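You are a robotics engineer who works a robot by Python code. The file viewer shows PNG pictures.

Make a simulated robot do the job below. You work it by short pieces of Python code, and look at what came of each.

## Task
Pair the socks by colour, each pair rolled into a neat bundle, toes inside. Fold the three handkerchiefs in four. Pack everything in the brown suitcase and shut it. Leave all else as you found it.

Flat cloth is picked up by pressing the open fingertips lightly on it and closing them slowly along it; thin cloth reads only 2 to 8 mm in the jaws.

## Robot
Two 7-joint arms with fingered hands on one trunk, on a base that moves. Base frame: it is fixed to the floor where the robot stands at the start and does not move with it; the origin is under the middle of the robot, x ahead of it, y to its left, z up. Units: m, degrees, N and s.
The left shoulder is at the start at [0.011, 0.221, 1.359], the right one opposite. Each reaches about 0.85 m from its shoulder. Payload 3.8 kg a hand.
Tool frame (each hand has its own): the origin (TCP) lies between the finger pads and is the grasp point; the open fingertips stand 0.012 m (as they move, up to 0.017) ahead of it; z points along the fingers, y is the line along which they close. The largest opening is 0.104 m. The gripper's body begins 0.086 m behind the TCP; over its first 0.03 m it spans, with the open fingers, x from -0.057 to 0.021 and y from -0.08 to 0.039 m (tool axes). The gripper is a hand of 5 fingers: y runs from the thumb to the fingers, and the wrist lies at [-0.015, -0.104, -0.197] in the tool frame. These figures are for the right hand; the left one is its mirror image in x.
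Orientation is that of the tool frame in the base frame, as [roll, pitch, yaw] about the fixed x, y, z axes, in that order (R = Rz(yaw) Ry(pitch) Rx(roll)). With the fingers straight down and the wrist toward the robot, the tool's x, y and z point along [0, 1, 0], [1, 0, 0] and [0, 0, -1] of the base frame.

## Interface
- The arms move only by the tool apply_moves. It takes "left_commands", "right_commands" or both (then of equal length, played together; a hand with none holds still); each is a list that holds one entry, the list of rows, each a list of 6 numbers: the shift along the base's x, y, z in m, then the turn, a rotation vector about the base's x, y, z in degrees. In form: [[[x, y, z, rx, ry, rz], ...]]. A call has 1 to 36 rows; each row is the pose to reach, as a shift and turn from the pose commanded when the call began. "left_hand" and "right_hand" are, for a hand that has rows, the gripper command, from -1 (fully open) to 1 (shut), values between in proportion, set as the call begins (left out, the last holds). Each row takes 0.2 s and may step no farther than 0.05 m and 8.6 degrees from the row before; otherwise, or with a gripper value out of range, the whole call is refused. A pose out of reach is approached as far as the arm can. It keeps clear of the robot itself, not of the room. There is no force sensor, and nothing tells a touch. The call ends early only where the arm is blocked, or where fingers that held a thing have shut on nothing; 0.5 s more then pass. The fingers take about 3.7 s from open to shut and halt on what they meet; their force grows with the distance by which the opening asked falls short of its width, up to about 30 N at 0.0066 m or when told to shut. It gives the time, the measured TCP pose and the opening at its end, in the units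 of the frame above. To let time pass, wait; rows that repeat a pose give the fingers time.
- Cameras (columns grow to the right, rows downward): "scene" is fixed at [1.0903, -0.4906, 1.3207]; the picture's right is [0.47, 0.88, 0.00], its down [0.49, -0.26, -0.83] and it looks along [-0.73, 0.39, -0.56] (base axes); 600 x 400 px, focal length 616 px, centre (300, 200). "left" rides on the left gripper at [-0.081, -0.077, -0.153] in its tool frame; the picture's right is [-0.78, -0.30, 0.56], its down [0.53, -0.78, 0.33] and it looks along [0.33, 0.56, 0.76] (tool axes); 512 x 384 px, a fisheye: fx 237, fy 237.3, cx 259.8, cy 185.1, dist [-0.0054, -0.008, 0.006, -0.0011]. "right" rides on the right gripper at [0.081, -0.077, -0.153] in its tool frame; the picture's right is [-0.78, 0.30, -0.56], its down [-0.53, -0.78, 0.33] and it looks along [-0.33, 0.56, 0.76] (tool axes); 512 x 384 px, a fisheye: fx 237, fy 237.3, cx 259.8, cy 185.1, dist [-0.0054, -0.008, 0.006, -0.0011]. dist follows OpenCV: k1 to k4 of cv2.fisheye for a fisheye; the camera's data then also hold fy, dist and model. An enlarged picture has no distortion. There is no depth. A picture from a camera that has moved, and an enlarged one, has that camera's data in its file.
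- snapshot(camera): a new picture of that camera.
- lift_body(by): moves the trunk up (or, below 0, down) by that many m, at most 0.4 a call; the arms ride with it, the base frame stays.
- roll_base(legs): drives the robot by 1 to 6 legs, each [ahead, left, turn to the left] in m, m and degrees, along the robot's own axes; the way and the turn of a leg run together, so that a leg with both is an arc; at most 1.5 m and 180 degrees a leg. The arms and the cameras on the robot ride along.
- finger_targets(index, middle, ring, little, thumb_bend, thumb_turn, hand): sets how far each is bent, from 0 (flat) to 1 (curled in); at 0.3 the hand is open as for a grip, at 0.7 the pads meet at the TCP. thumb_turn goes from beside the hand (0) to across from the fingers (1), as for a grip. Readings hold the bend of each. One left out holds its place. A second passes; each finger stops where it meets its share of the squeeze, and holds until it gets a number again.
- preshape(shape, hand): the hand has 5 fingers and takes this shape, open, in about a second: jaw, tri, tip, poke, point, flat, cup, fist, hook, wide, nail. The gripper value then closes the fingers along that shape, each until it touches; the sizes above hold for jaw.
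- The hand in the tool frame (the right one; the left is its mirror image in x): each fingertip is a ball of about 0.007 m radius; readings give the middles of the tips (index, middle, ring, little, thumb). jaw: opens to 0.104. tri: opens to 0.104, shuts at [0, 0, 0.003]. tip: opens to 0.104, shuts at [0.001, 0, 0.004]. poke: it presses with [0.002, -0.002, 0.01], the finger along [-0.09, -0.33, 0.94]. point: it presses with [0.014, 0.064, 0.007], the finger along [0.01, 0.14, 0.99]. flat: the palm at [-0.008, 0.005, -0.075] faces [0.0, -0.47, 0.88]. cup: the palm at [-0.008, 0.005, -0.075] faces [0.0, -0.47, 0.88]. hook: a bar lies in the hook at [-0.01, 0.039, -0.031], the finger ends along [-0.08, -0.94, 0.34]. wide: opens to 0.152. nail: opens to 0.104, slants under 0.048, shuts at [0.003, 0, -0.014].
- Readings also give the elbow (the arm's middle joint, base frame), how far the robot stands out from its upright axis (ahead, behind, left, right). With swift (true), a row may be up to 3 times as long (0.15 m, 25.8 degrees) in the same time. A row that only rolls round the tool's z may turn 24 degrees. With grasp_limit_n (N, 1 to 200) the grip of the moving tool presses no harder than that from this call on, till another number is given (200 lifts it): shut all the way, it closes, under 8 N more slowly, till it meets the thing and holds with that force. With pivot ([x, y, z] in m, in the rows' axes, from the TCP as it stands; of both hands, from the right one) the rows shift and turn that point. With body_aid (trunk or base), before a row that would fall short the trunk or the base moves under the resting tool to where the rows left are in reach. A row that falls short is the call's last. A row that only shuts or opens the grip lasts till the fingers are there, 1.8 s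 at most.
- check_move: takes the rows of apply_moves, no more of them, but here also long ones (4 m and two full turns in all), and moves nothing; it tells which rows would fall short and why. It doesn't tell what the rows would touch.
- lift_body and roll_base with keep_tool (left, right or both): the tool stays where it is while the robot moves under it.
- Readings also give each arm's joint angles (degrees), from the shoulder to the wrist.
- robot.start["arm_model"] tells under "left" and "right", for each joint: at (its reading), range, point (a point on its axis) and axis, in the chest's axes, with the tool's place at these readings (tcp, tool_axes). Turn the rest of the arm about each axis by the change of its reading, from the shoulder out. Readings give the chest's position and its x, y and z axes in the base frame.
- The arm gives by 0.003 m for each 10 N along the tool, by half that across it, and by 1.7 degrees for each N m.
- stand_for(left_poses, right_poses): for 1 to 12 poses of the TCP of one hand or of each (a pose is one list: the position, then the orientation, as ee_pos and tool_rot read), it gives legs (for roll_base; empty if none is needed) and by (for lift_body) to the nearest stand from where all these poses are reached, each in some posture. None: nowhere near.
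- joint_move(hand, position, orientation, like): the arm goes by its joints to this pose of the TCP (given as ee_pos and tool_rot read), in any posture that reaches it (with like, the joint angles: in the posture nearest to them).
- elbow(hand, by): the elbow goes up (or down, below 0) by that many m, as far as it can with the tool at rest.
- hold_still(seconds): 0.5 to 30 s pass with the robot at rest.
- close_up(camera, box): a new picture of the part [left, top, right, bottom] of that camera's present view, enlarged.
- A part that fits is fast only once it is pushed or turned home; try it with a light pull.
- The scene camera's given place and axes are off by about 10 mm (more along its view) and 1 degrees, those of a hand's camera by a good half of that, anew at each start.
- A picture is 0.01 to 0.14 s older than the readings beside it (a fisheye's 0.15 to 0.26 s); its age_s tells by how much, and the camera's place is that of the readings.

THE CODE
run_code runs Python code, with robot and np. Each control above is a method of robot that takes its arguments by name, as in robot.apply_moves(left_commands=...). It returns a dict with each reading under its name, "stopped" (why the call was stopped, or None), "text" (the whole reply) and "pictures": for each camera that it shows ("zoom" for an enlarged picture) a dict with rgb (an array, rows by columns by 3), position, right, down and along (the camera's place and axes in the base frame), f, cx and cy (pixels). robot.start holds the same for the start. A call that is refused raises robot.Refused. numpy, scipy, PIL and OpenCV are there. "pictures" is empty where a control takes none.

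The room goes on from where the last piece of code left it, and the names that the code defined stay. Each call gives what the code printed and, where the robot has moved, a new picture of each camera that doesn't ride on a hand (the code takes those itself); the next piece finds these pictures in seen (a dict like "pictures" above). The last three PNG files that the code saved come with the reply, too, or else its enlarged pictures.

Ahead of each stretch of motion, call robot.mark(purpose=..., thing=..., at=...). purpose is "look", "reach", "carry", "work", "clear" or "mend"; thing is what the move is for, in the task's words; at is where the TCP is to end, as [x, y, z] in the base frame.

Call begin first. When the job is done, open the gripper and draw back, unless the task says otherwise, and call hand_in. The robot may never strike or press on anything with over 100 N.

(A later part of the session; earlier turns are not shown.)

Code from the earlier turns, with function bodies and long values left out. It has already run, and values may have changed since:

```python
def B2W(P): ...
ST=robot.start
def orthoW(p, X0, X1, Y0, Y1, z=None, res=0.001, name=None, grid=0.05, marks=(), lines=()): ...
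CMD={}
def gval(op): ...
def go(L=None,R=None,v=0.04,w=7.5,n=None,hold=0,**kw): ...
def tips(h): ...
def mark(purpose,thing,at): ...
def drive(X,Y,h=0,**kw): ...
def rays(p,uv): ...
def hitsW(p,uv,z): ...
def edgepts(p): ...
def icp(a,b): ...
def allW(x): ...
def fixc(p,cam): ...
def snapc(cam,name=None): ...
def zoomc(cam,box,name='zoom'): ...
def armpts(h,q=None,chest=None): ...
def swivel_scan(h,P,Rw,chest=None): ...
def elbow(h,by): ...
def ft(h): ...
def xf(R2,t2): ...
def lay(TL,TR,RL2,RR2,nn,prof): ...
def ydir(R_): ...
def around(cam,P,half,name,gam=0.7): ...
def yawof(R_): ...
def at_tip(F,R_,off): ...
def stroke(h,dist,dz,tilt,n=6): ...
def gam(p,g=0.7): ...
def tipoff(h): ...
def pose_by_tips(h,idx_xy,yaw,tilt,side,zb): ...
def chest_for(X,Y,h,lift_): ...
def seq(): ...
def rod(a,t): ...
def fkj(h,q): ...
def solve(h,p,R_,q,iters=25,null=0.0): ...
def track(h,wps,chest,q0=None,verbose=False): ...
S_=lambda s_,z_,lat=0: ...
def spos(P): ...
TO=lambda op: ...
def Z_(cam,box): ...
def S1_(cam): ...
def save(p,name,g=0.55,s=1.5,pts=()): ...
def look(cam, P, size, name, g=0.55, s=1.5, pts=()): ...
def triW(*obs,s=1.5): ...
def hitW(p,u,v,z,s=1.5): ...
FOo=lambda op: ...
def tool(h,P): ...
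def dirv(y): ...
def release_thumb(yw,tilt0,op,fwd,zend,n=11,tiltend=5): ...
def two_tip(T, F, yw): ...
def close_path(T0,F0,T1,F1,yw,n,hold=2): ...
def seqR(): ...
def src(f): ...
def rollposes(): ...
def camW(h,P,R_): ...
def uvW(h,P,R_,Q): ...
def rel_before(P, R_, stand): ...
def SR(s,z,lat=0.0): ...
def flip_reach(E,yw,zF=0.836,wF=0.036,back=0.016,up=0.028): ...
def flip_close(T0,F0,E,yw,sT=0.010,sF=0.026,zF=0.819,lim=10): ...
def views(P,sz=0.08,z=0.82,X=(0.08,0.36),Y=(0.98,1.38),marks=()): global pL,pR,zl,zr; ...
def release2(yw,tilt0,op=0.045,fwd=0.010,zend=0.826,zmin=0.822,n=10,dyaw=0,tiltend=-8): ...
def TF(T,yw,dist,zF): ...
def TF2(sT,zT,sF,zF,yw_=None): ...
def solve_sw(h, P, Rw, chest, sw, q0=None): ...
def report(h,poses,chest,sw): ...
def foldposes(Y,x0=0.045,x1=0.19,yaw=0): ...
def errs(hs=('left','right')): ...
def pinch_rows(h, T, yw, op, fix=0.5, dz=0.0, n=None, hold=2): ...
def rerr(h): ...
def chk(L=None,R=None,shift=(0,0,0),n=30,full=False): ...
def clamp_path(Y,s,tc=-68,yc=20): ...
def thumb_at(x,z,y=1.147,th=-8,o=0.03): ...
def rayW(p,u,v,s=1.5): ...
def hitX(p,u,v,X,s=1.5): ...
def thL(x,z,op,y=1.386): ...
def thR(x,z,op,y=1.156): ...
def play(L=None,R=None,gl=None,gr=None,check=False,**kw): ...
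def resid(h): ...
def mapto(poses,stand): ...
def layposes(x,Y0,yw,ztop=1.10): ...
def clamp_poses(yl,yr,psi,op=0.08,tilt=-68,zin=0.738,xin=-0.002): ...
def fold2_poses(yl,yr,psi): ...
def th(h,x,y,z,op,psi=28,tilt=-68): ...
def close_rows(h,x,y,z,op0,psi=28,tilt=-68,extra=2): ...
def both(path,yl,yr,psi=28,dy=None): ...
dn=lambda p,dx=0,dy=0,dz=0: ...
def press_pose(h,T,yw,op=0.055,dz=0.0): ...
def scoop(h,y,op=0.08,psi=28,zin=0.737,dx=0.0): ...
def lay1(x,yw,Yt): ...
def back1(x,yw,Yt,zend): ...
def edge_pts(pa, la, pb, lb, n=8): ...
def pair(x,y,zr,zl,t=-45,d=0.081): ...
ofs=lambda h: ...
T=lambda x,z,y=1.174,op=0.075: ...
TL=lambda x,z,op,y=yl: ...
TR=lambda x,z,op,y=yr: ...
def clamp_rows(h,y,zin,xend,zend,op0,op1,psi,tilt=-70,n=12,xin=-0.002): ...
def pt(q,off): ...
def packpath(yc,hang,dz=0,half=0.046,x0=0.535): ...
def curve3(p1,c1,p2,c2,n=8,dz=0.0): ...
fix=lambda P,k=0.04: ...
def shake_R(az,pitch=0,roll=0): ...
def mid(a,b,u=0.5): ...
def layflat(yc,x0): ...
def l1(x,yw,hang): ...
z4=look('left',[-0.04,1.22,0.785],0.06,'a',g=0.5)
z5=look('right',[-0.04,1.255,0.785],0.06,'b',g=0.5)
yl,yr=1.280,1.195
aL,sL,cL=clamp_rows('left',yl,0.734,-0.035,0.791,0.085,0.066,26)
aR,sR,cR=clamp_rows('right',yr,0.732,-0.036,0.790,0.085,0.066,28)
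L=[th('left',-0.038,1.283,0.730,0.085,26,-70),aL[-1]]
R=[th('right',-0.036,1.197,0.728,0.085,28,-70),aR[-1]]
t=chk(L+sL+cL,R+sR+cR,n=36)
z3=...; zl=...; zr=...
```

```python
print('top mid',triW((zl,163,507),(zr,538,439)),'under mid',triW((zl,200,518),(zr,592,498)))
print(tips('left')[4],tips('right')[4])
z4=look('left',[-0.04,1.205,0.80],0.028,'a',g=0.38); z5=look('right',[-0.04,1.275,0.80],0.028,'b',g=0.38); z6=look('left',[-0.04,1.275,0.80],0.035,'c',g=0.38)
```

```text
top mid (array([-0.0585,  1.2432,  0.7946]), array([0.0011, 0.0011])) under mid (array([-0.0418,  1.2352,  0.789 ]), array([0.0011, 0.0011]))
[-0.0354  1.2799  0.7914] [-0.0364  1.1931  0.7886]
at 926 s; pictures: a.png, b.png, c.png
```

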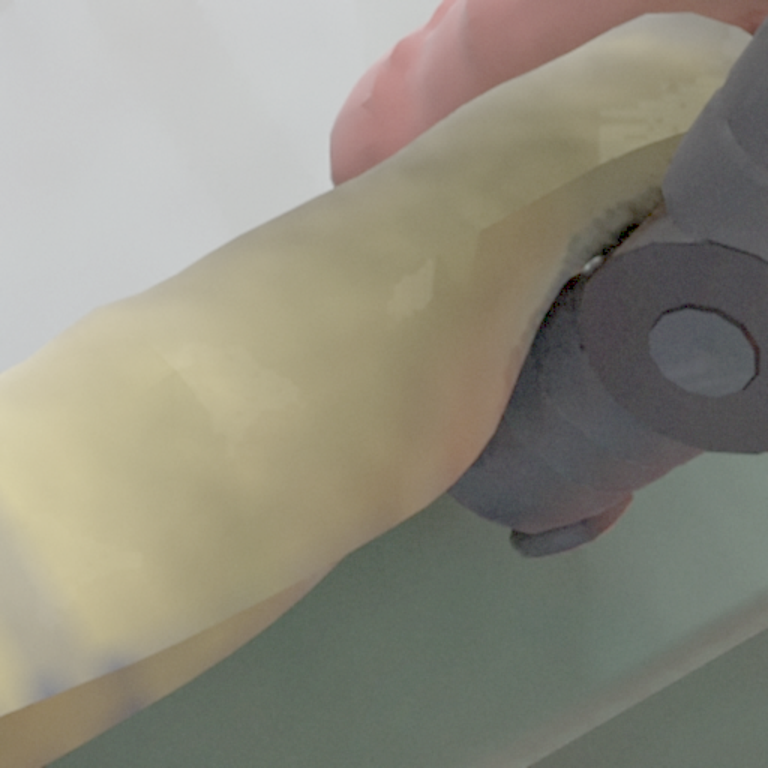

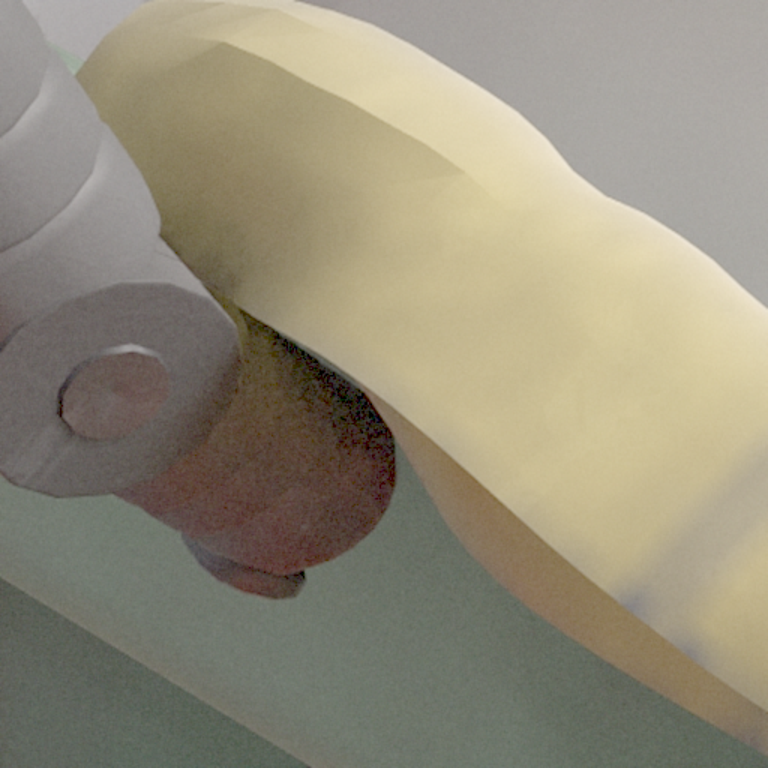

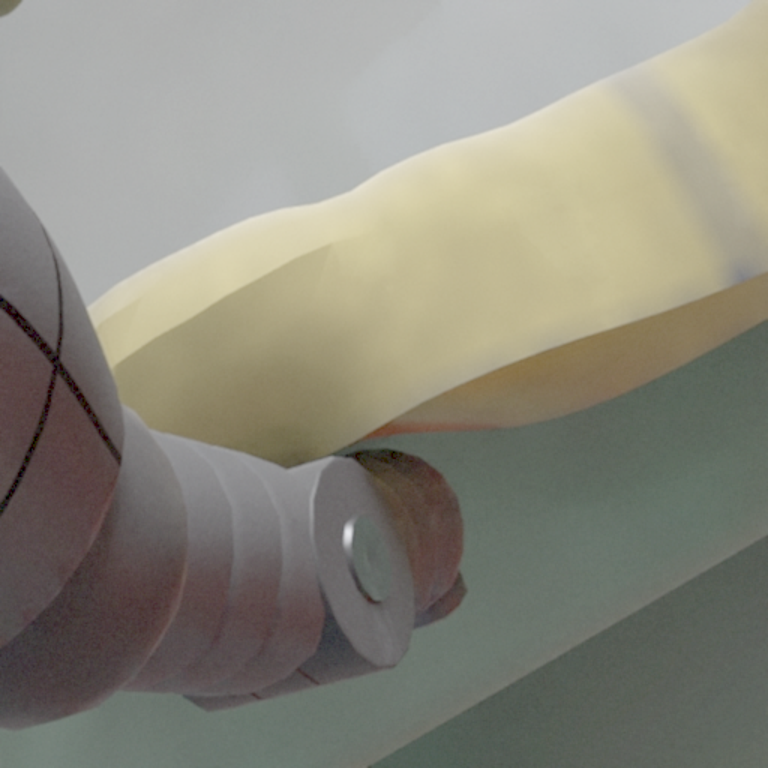

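```python
cL=[dn(p,0.002,0,0.003) for p in cL]; cR=[dn(p,0.002,0,0.003) for p in cR]
r=play(cL,cR,gl=1,gr=1,grasp_limit_n=12); print(ST['left_opening'],ST['right_opening'])
z3=look('left',[-0.035,1.20,0.80],0.045,'c',g=0.45)
up=[(-0.028,0.84,-60),(0.0,0.95,-45),(0.02,1.08,-32),(0.02,1.15,-25)]
L,R=both(up,yl,yr); t=chk(L,R,n=36); print(t)
if t.startswith('every'):
    mark('work','yellow handkerchief',R[-1][0])
    r=go(L,R,v=0.025,w=5)
    print(B2W(ST['left_elbow']),ST['stands out'])
    zl=look('left',[0.02,1.24,1.03],0.13,'a',g=0.5); zr=look('right',[0.02,1.24,1.03],0.13,'b',g=0.5)
```

```text
t929.3 left [-0.0341  1.2797  0.8025] err [-0.001  -0.0003 -0.    ] 0.2 deg open 0.0 q [54.0, 37.0, -120.3, 86.0, -84.4, -81.8, 147.6]
t929.3 right [-0.0346  1.1929  0.8017] err [-0.0005 -0.002   0.0002] 0.2 deg open 0.0 q [1.1, 21.4, -42.6, 83.6, 31.7, 41.9, -16.5]
0.0 0.0
every row is in reach
t933.0 left [0.0172 1.2768 1.151 ] err [-0.0028 -0.0032  0.001 ] 0.5 deg open 0.0 q [140.3, 53.6, -124.4, 125.5, 57.5, -35.3, 67.4]
t933.0 right [0.0186 1.1938 1.1503] err [-0.0014 -0.0012  0.0003] 0.0 deg open 0.0 q [46.6, 8.1, -24.4, 122.5, 21.7, -92.5, 15.0]
[-0.3122  1.6466  1.3329] [0.54, 0.34, 0.52, 0.33]
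at 933 s; pictures: scene, c.png, a.png, b.png
```

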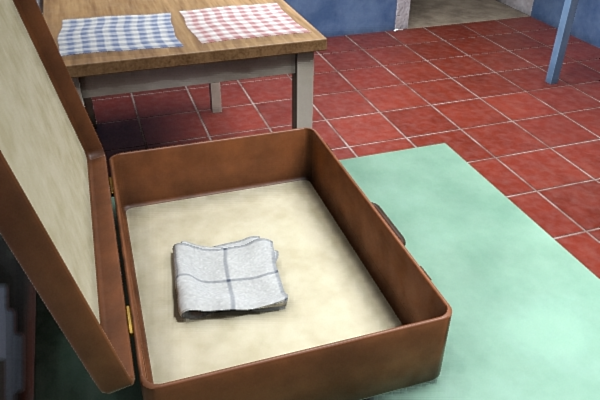

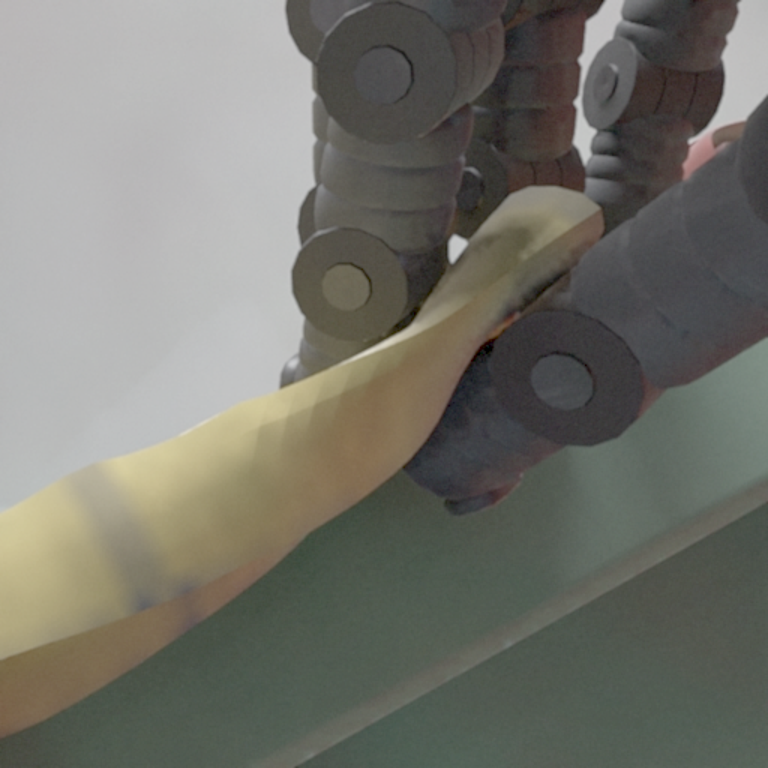

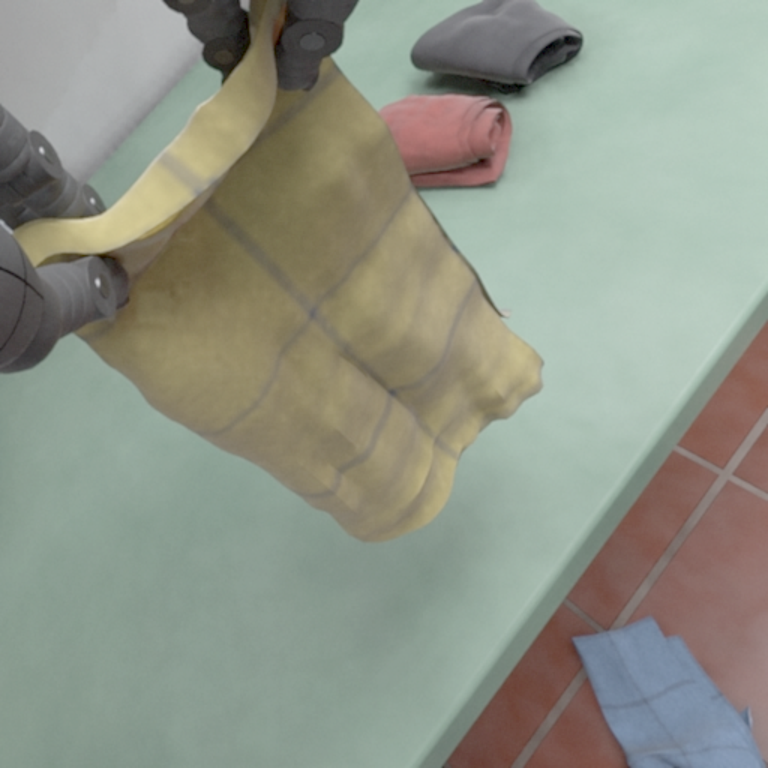

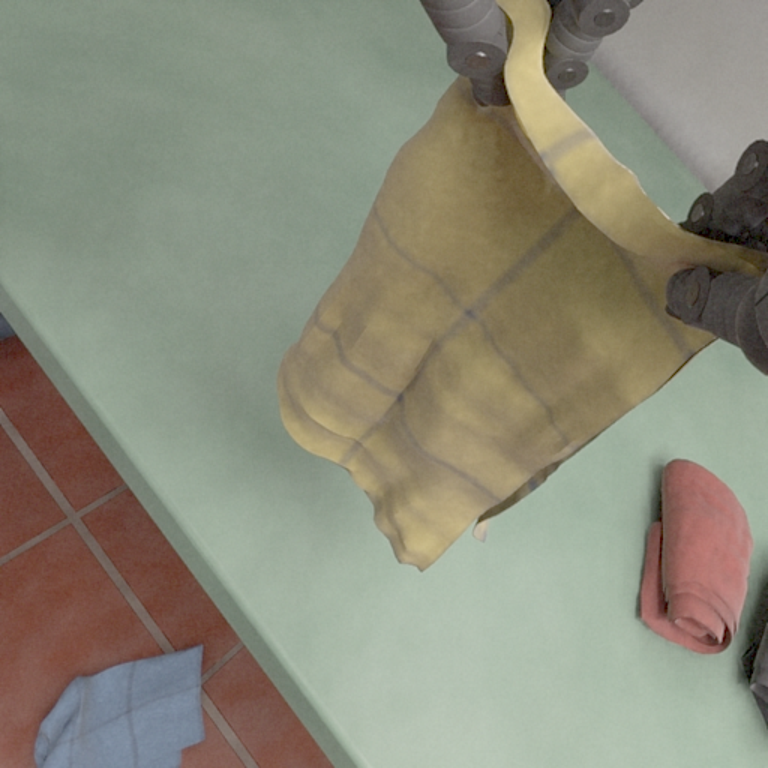

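```python
print('centre',triW((zl,314,314),(zr,470,315)),'q3',triW((zl,391,393),(zr,401,398)),'bottom mid',triW((zl,459,456),(zr,342,465)),'corner',triW((zl,543,365),(zr,421,571)),'other corner',triW((zl,508,316),(zr,484,540)))
bL=look('left',[0.045,1.22,0.0],0.17,'a',g=0.6); bR=look('right',[0.045,1.22,0.0],0.17,'b',g=0.6)
pR=S1_('right'); pL=S1_('left')
orthoW(gam(bR,0.6),-0.12,0.22,1.05,1.39,z=0.004,res=0.0005,name='c',grid=0.025)
```

```text
centre (array([0.0213, 1.2381, 1.0446]), array([0.0009, 0.0009])) q3 (array([0.0211, 1.236 , 0.9683]), array([0.0017, 0.0017])) bottom mid (array([0.0116, 1.2335, 0.9067]), array([0.0028, 0.0028])) corner (array([0.0127, 1.1675, 0.898 ]), array([0.0044, 0.0044])) other corner (array([0.0331, 1.1569, 0.9163]), array([0.0065, 0.0065]))
at 934 s; pictures: a.png, b.png, c.png
```

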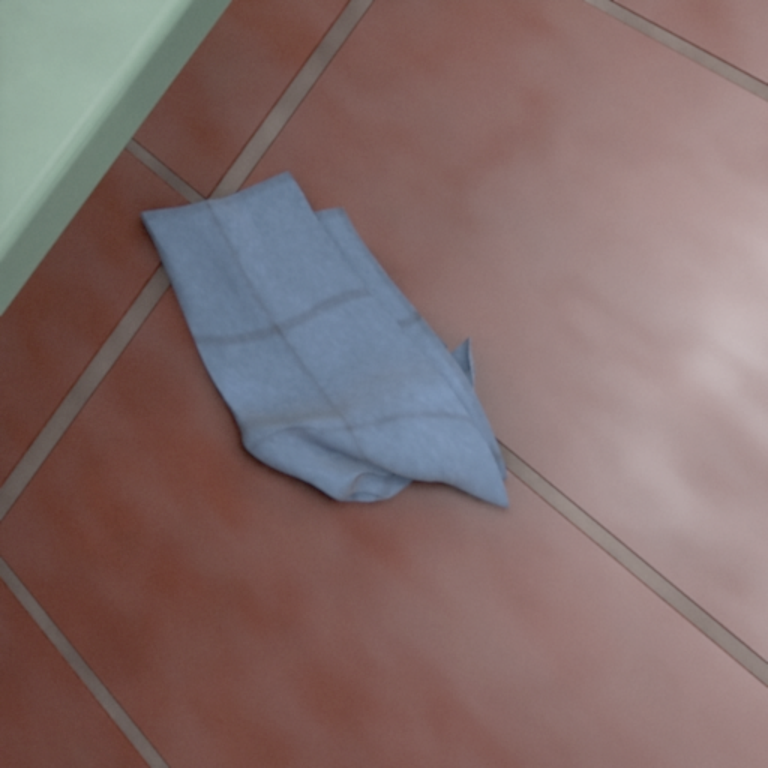

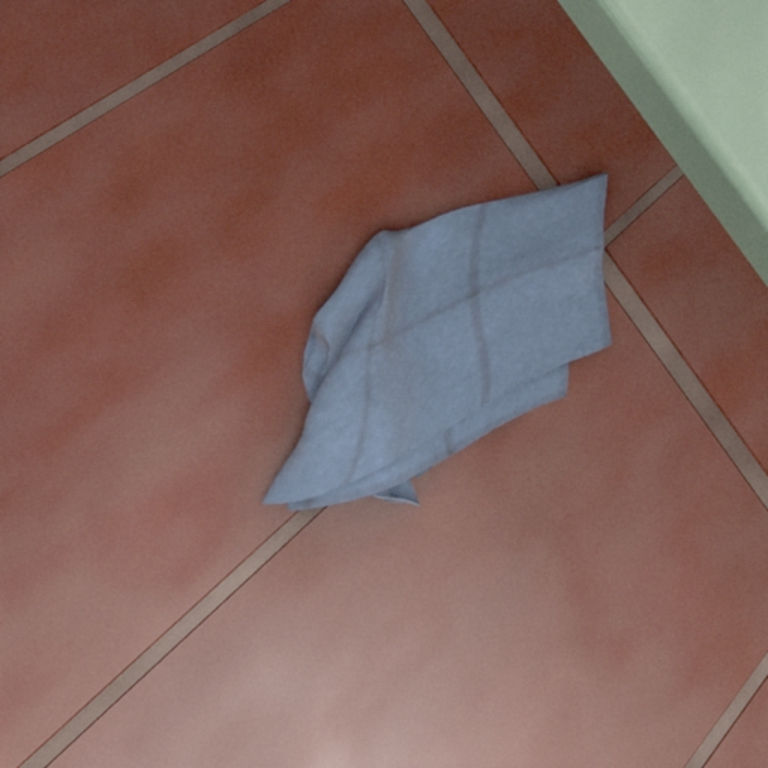

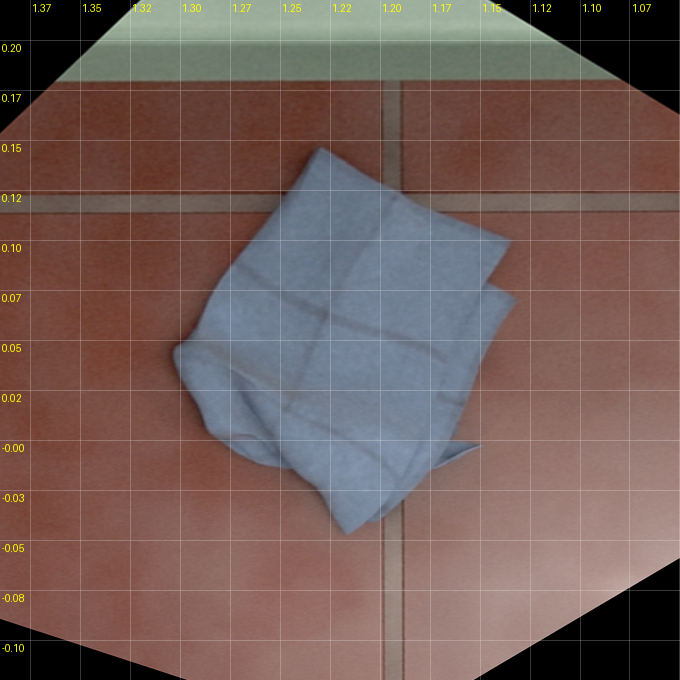

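```python
X0=0.397; z0=0.812; hang=0.247; yc=0.252; hf=0.043
lay=[(X0-0.02,z0+hang+0.03,-22),(X0+0.003,z0+hang-0.008,-22),(X0+0.138,z0+hang-0.138,-20)]
back=[(X0+0.10,z0+0.09,-24),(X0+0.062,z0+0.056,-26),(X0+0.04,z0+0.026,-27)]
st3=(-0.235,0.26,0)
L,R=both([(0.33,1.165,-24)]+lay+back,yc+hf,yc-hf)
t=chk(mapto(L,st3),mapto(R,st3),n=36); print(t)
if t.startswith('every'):
    mark('carry','yellow handkerchief',R[1][0])
    Lu,Ru=both([(0.03,1.168,-24)],yl,yr); r=go(Lu,Ru)
    r=drive(*st3); print(r.get('stopped'))
    r=go(L[:2],R[:2],v=0.025,w=5)
    zl=look('left',[0.39,0.252,0.92],0.13,'a',g=0.55); zr=look('right',[0.39,0.252,0.92],0.13,'b',g=0.55); zs=look('scene',[0.40,0.252,0.88],0.13,'c',g=0.7)
```

```text
every row is in reach
t934.2 left [0.0285 1.277  1.1696] err [-0.0015 -0.003   0.0016] 0.4 deg open 0.0 q [142.6, 51.5, -124.3, 121.6, 65.7, -34.7, 61.7]
t934.2 right [0.0289 1.1942 1.1687] err [-0.0011 -0.0008  0.0007] 0.3 deg open 0.0 q [52.5, 9.8, -25.4, 118.9, 25.5, -93.1, 17.4]
base [-0.2371  0.2477 -0.5   ]
t939.5 left [0.2793 0.3159 1.1698] err [0. 0. 0.] 0.0 deg open 0.0 q [142.6, 51.5, -124.3, 121.6, 65.5, -34.8, 61.9]
t939.5 right [0.2783 0.2332 1.1686] err [0. 0. 0.] 0.0 deg open 0.0 q [52.6, 9.8, -25.4, 118.8, 25.8, -93.3, 17.2]
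None
t941.4 left [0.3762 0.2911 1.0902] err [-0.0008 -0.0039  0.0012] 0.5 deg open 0.0 q [125.7, 36.5, -124.2, 100.0, 58.3, -26.0, 64.6]
t941.4 right [0.3767 0.2088 1.0894] err [-0.0003 -0.0002  0.0004] 0.4 deg open 0.0 q [51.5, 14.0, -26.7, 98.8, 30.7, -73.6, 8.0]
at 942 s; pictures: scene, a.png, b.png, c.png
```

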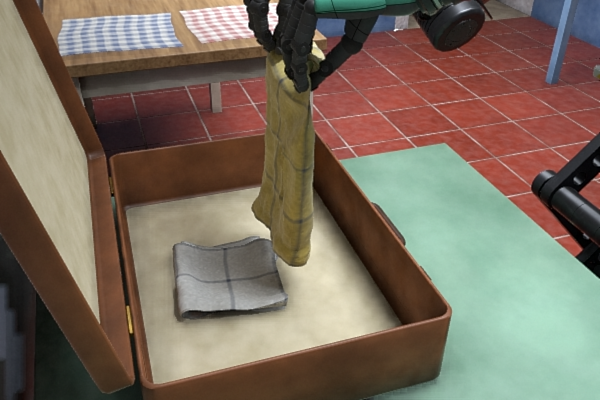

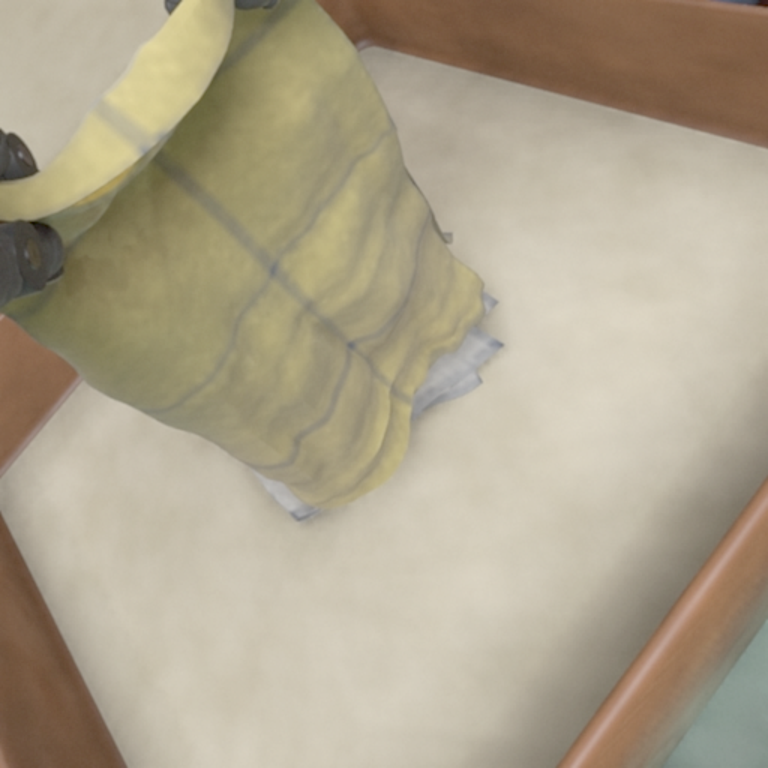

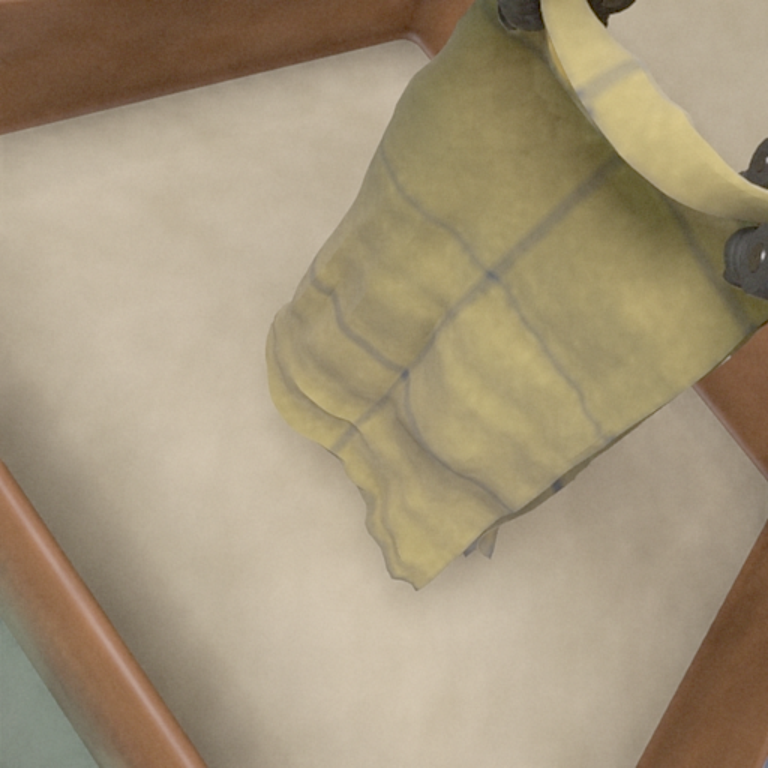

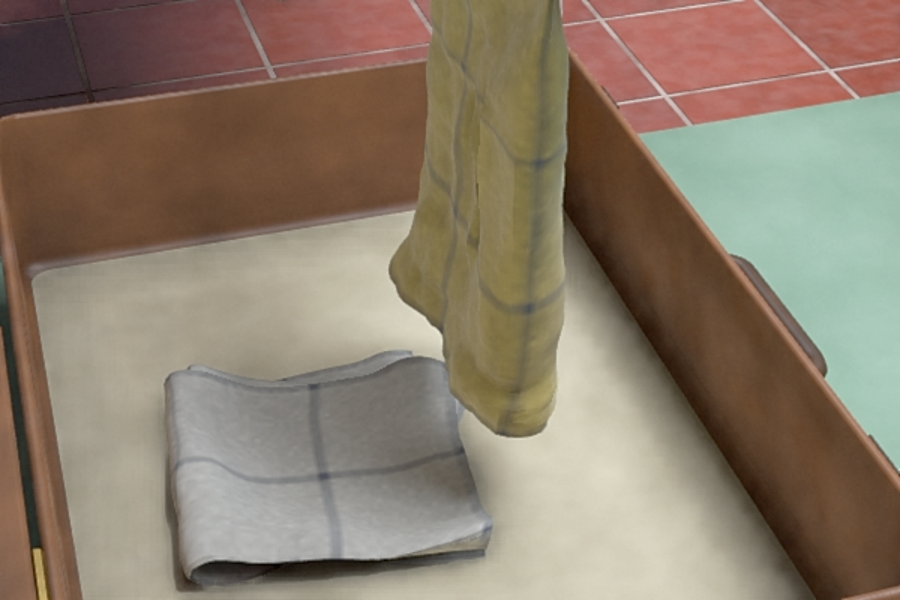

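```python
print('mid',triW((zl,414,404),(zr,334,452)),'corner',triW((zl,483,285),(zr,416,590)),'far corner',triW((zl,453,240),(zr,490,558)),'white corner',triW((zl,300,520),(zs,487,552)))
L,R=both([(0.385,1.066,-22),(0.41,1.045,-22),(0.455,1.010,-21)],yc+hf+0.002,yc-hf)
t=chk(L,R); print(t)
if t.startswith('every'):
    mark('work','yellow handkerchief',[0.535,yc-hf,0.92])
    r=go(L,R,v=0.012,w=5)
    zl=look('left',[0.43,0.252,0.84],0.11,'a',g=0.55); zr=look('right',[0.43,0.252,0.84],0.11,'b',g=0.55); zs=look('scene',[0.44,0.252,0.85],0.11,'c',g=0.7)
```

```text
mid (array([0.3648, 0.2471, 0.8623]), array([0.0088, 0.0088])) corner (array([0.3529, 0.191 , 0.8927]), array([0.0146, 0.0146])) far corner (array([0.3878, 0.1731, 0.8674]), array([0.0122, 0.0122])) white corner (array([0.4091, 0.3253, 0.802 ]), array([0.0001, 0.0001]))
every row is in reach
t945.3 left [0.4547 0.2921 1.0117] err [-0.0003 -0.0049  0.0017] 0.5 deg open 0.0 q [111.5, 25.5, -125.1, 76.2, 63.4, -15.6, 55.8]
t945.3 right [0.455  0.2099 1.0106] err [0.     0.0009 0.0006] 0.3 deg open 0.0 q [56.0, 11.4, -31.8, 74.2, 34.2, -55.9, 0.5]
at 945 s; pictures: scene, a.png, b.png, c.png
```

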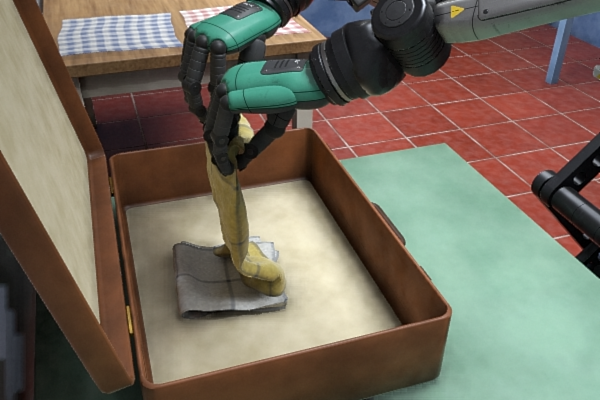

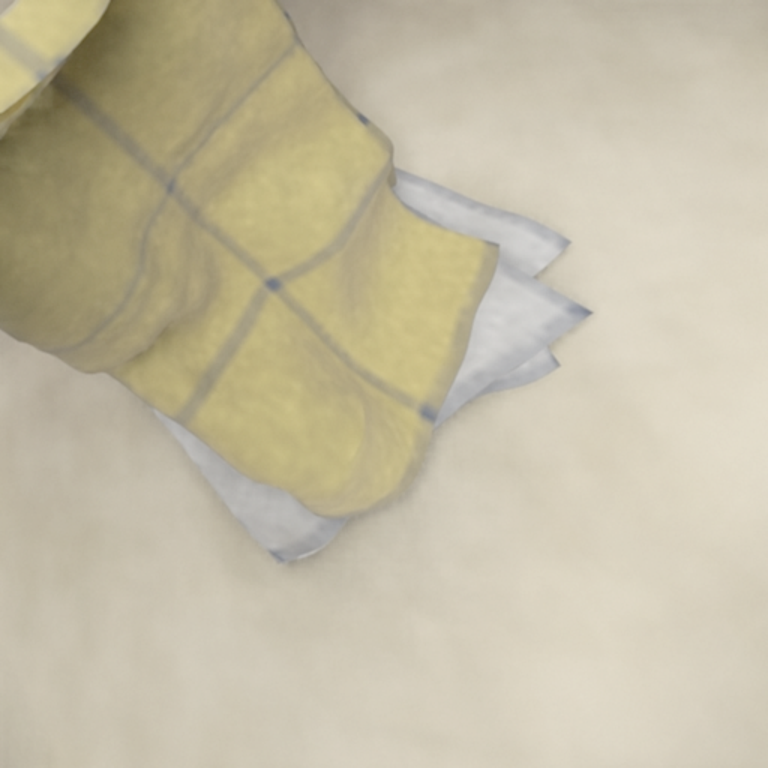

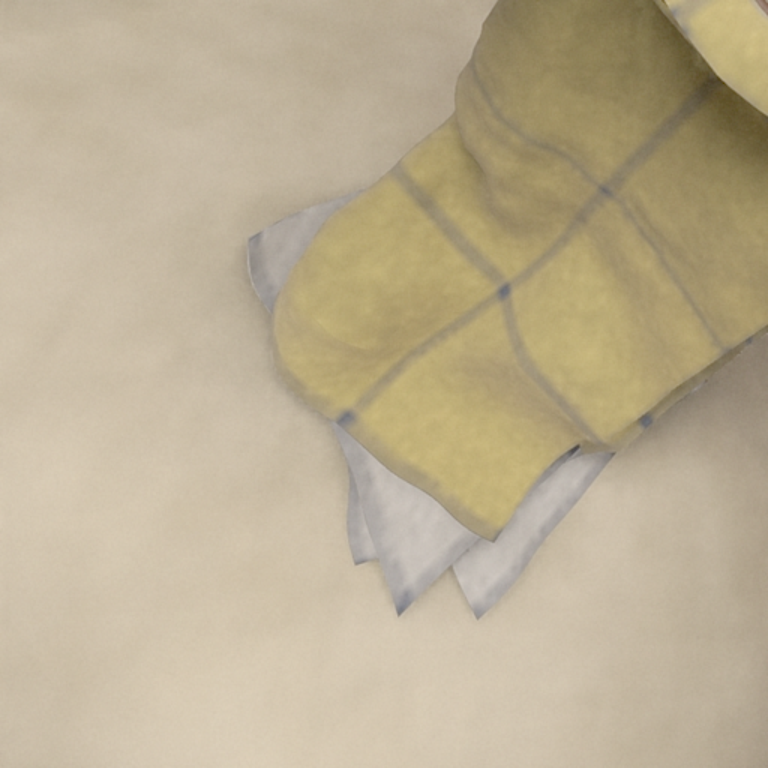

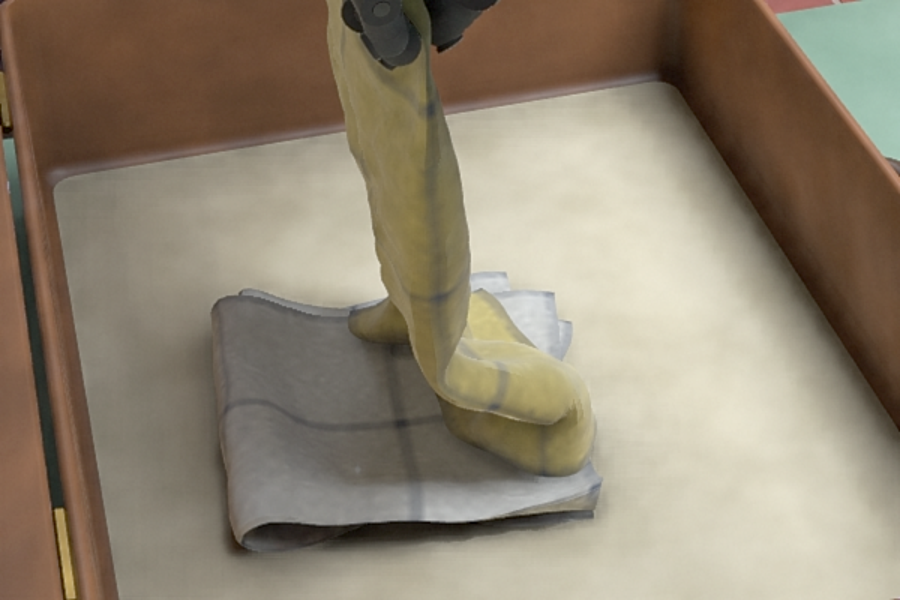

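```python
L,R=both([(0.44,1.05,-22),(0.41,1.085,-22),(0.395,1.098,-22)],yc+hf+0.004,yc-hf)
mark('mend','yellow handkerchief',R[-1][0])
r=go(L,R,v=0.018,w=5)
zl=look('left',[0.40,0.252,0.87],0.11,'a',g=0.55); zr=look('right',[0.40,0.252,0.87],0.11,'b',g=0.55); zs=look('scene',[0.42,0.252,0.86],0.11,'c',g=0.7)
```

```text
t947.3 left [0.3941 0.2944 1.0989] err [-0.0009 -0.0046  0.0009] 0.4 deg open 0.0 q [123.7, 35.8, -121.7, 95.3, 64.0, -26.0, 57.4]
t947.3 right [0.394  0.2107 1.0983] err [-0.001   0.0017  0.0003] 0.6 deg open 0.0 q [56.3, 15.2, -29.4, 93.6, 33.8, -71.4, 8.8]
at 948 s; pictures: scene, a.png, b.png, c.png
```

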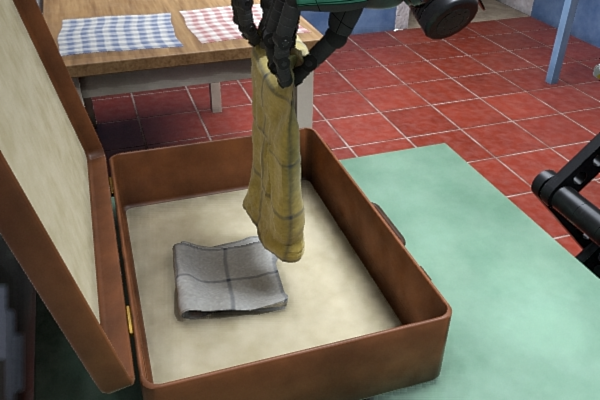

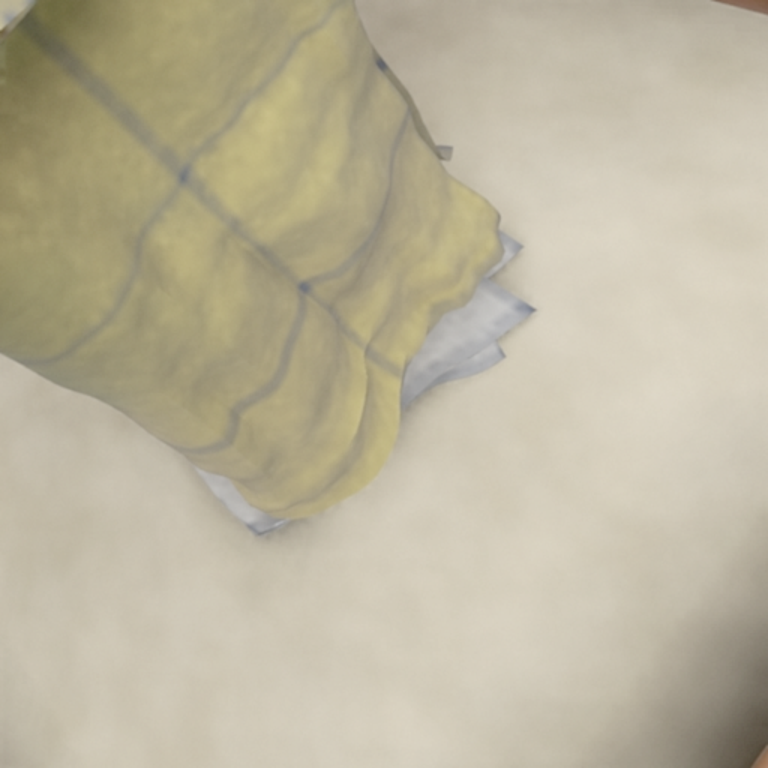

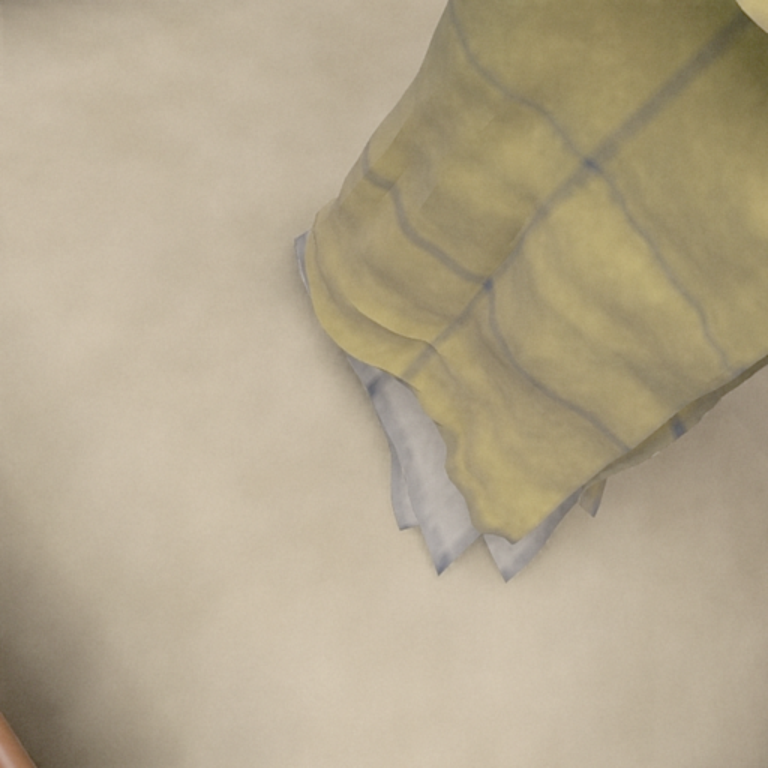

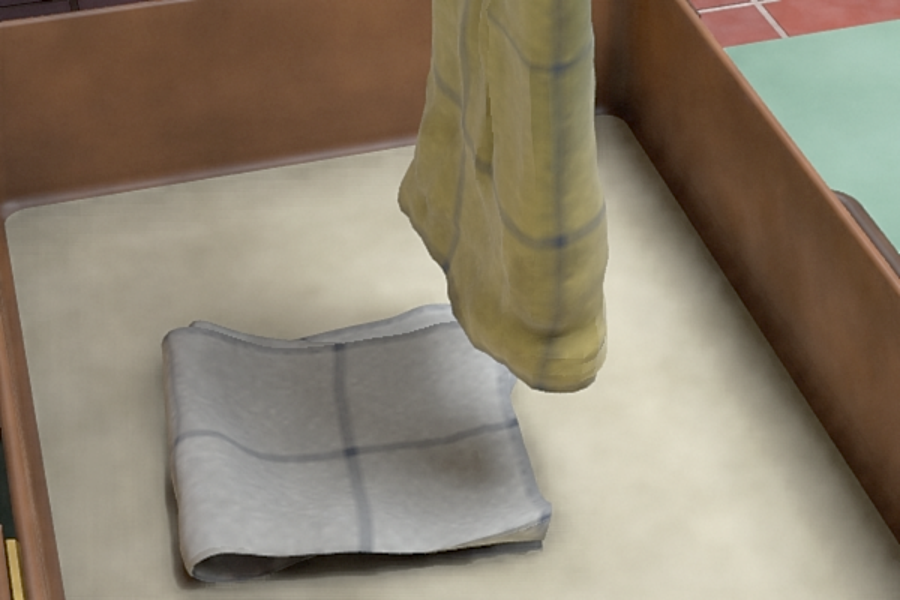

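```python
L,R=both([(0.368,1.078,-22),(0.378,1.058,-22),(0.43,1.052,-22),(0.48,1.040,-22),(0.525,1.016,-22),(0.543,0.992,-22)],yc+hf+0.005,yc-hf-0.001)
L2,R2=both([(0.54,0.935,-20)],yc+hf+0.005,yc-hf-0.001)
t=chk(L+L2,R+R2); print(t)
if t.startswith('every'):
    mark('work','yellow handkerchief',R[-1][0])
    r=go(L,R,v=0.015,w=5)
    zl=look('left',[0.45,0.252,0.84],0.11,'a',g=0.55); zr=look('right',[0.45,0.252,0.84],0.11,'b',g=0.55); zs=look('scene',[0.46,0.252,0.85],0.11,'c',g=0.7)
```

```text
right hand would fall short: row 30 (row 30: the arm is stretched; short by 0.01 m and 0.0 degrees; the last pose is in reach with the trunk moved by -0.15 m; with body_aid the robot looks for a place from which the rows are in reach)
at 948 s; pictures: scene
```

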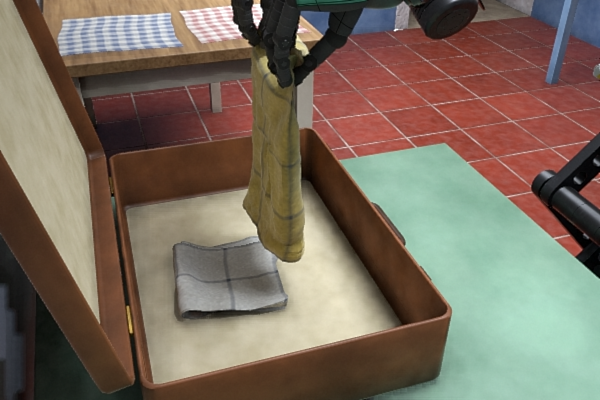

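```python
L,R=both([(0.368,1.078,-22),(0.378,1.058,-23),(0.43,1.052,-24),(0.48,1.040,-26),(0.525,1.016,-28),(0.541,0.992,-29)],yc+hf+0.005,yc-hf-0.001)
L2,R2=both([(0.532,0.935,-29)],yc+hf+0.005,yc-hf-0.001)
t=chk(L+L2,R+R2); print(t)
if t.startswith('every'):
    mark('work','yellow handkerchief',R[-1][0])
    r=go(L,R,v=0.015,w=5)
    zl=look('left',[0.45,0.252,0.84],0.11,'a',g=0.55); zr=look('right',[0.45,0.252,0.84],0.11,'b',g=0.55); zs=look('scene',[0.46,0.252,0.85],0.11,'c',g=0.7)
```

```text
every row is in reach
t951.8 left [0.541  0.296  0.9939] err [ 0.     -0.004   0.0019] 0.2 deg open 0.0 q [92.8, 15.7, -107.6, 43.8, 104.0, -10.0, -2.1]
t951.8 right [0.5398 0.2091 0.9934] err [-0.0012  0.0011  0.0014] 0.5 deg open 0.0 q [68.2, 3.9, -33.8, 40.4, 50.0, -33.4, -19.6]
at 952 s; pictures: scene, a.png, b.png, c.png
```

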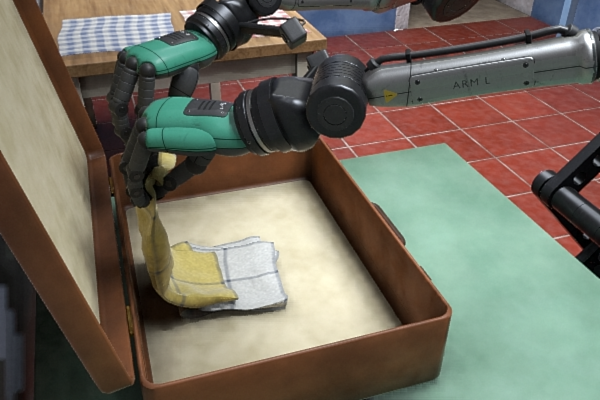

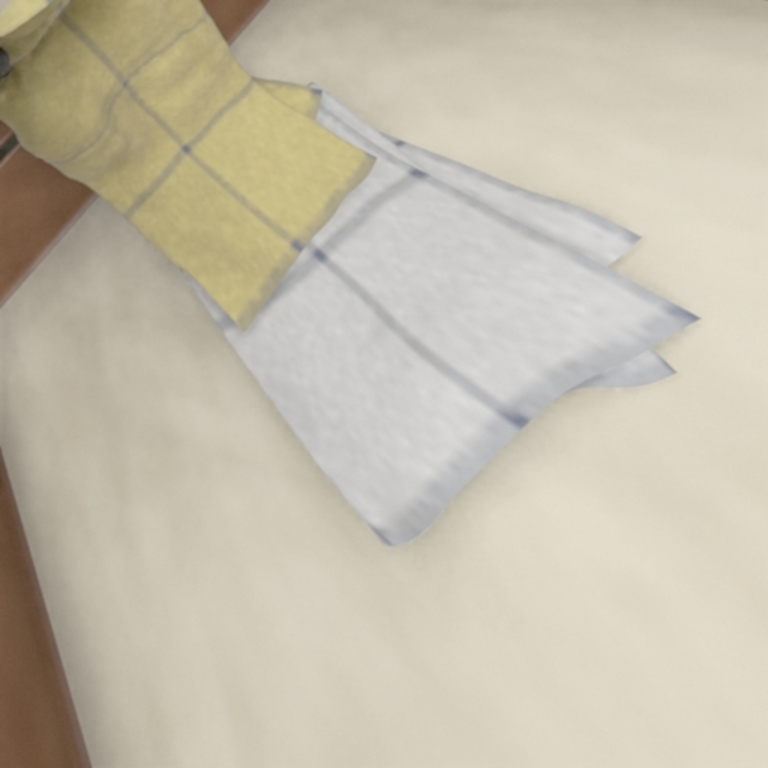

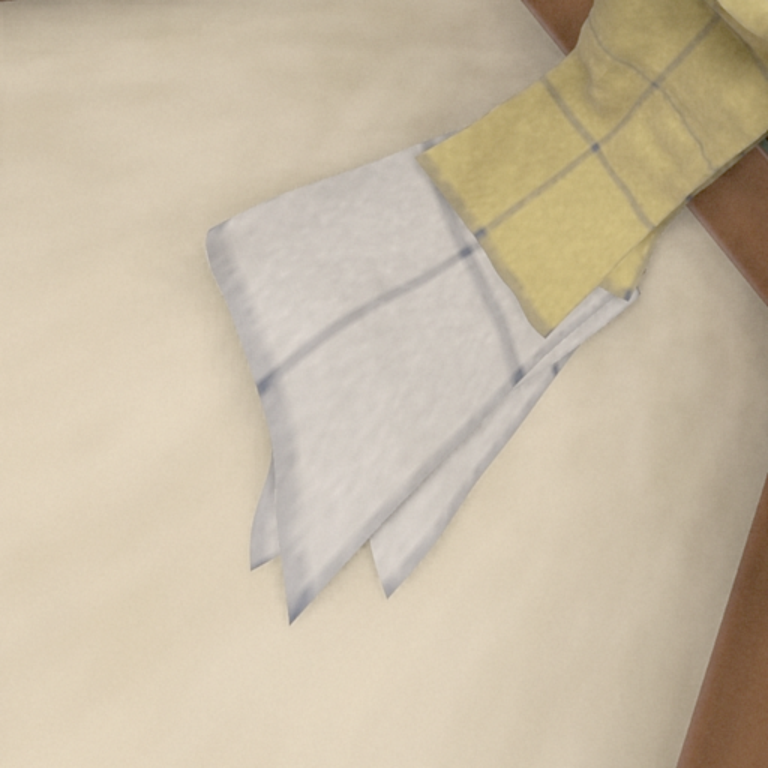

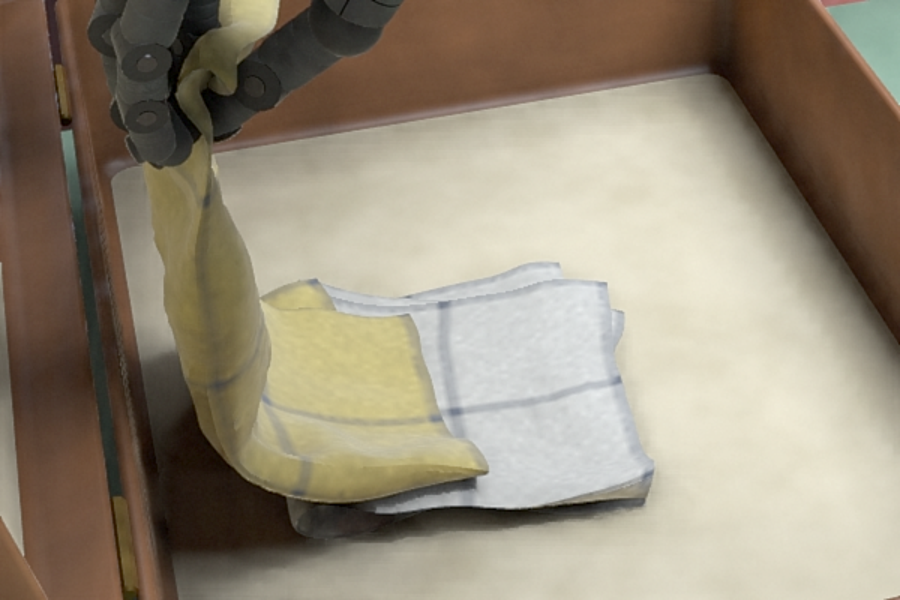

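```python
L2,R2=both([(0.538,0.96,-29),(0.532,0.93,-29)],yc+hf+0.005,yc-hf-0.001)
t=chk(L2,R2); print(t)
if t.startswith('every'):
    r=go(L2,R2,v=0.01,w=5)
    zl=look('left',[0.49,0.252,0.84],0.10,'a',g=0.55); zr=look('right',[0.49,0.252,0.84],0.10,'b',g=0.55); zs=look('scene',[0.49,0.252,0.85],0.10,'c',g=0.7)
```

```text
every row is in reach
t954.4 left [0.5323 0.2957 0.931 ] err [ 0.0003 -0.0043  0.001 ] 0.2 deg open 0.0 q [85.0, 14.6, -104.1, 41.2, 102.5, -5.9, -6.4]
t954.4 right [0.5318 0.2092 0.9299] err [-0.0002  0.0012 -0.0001] 0.5 deg open 0.0 q [63.5, 2.6, -33.2, 36.8, 53.8, -27.3, -26.9]
at 955 s; pictures: scene, a.png, b.png, c.png
```

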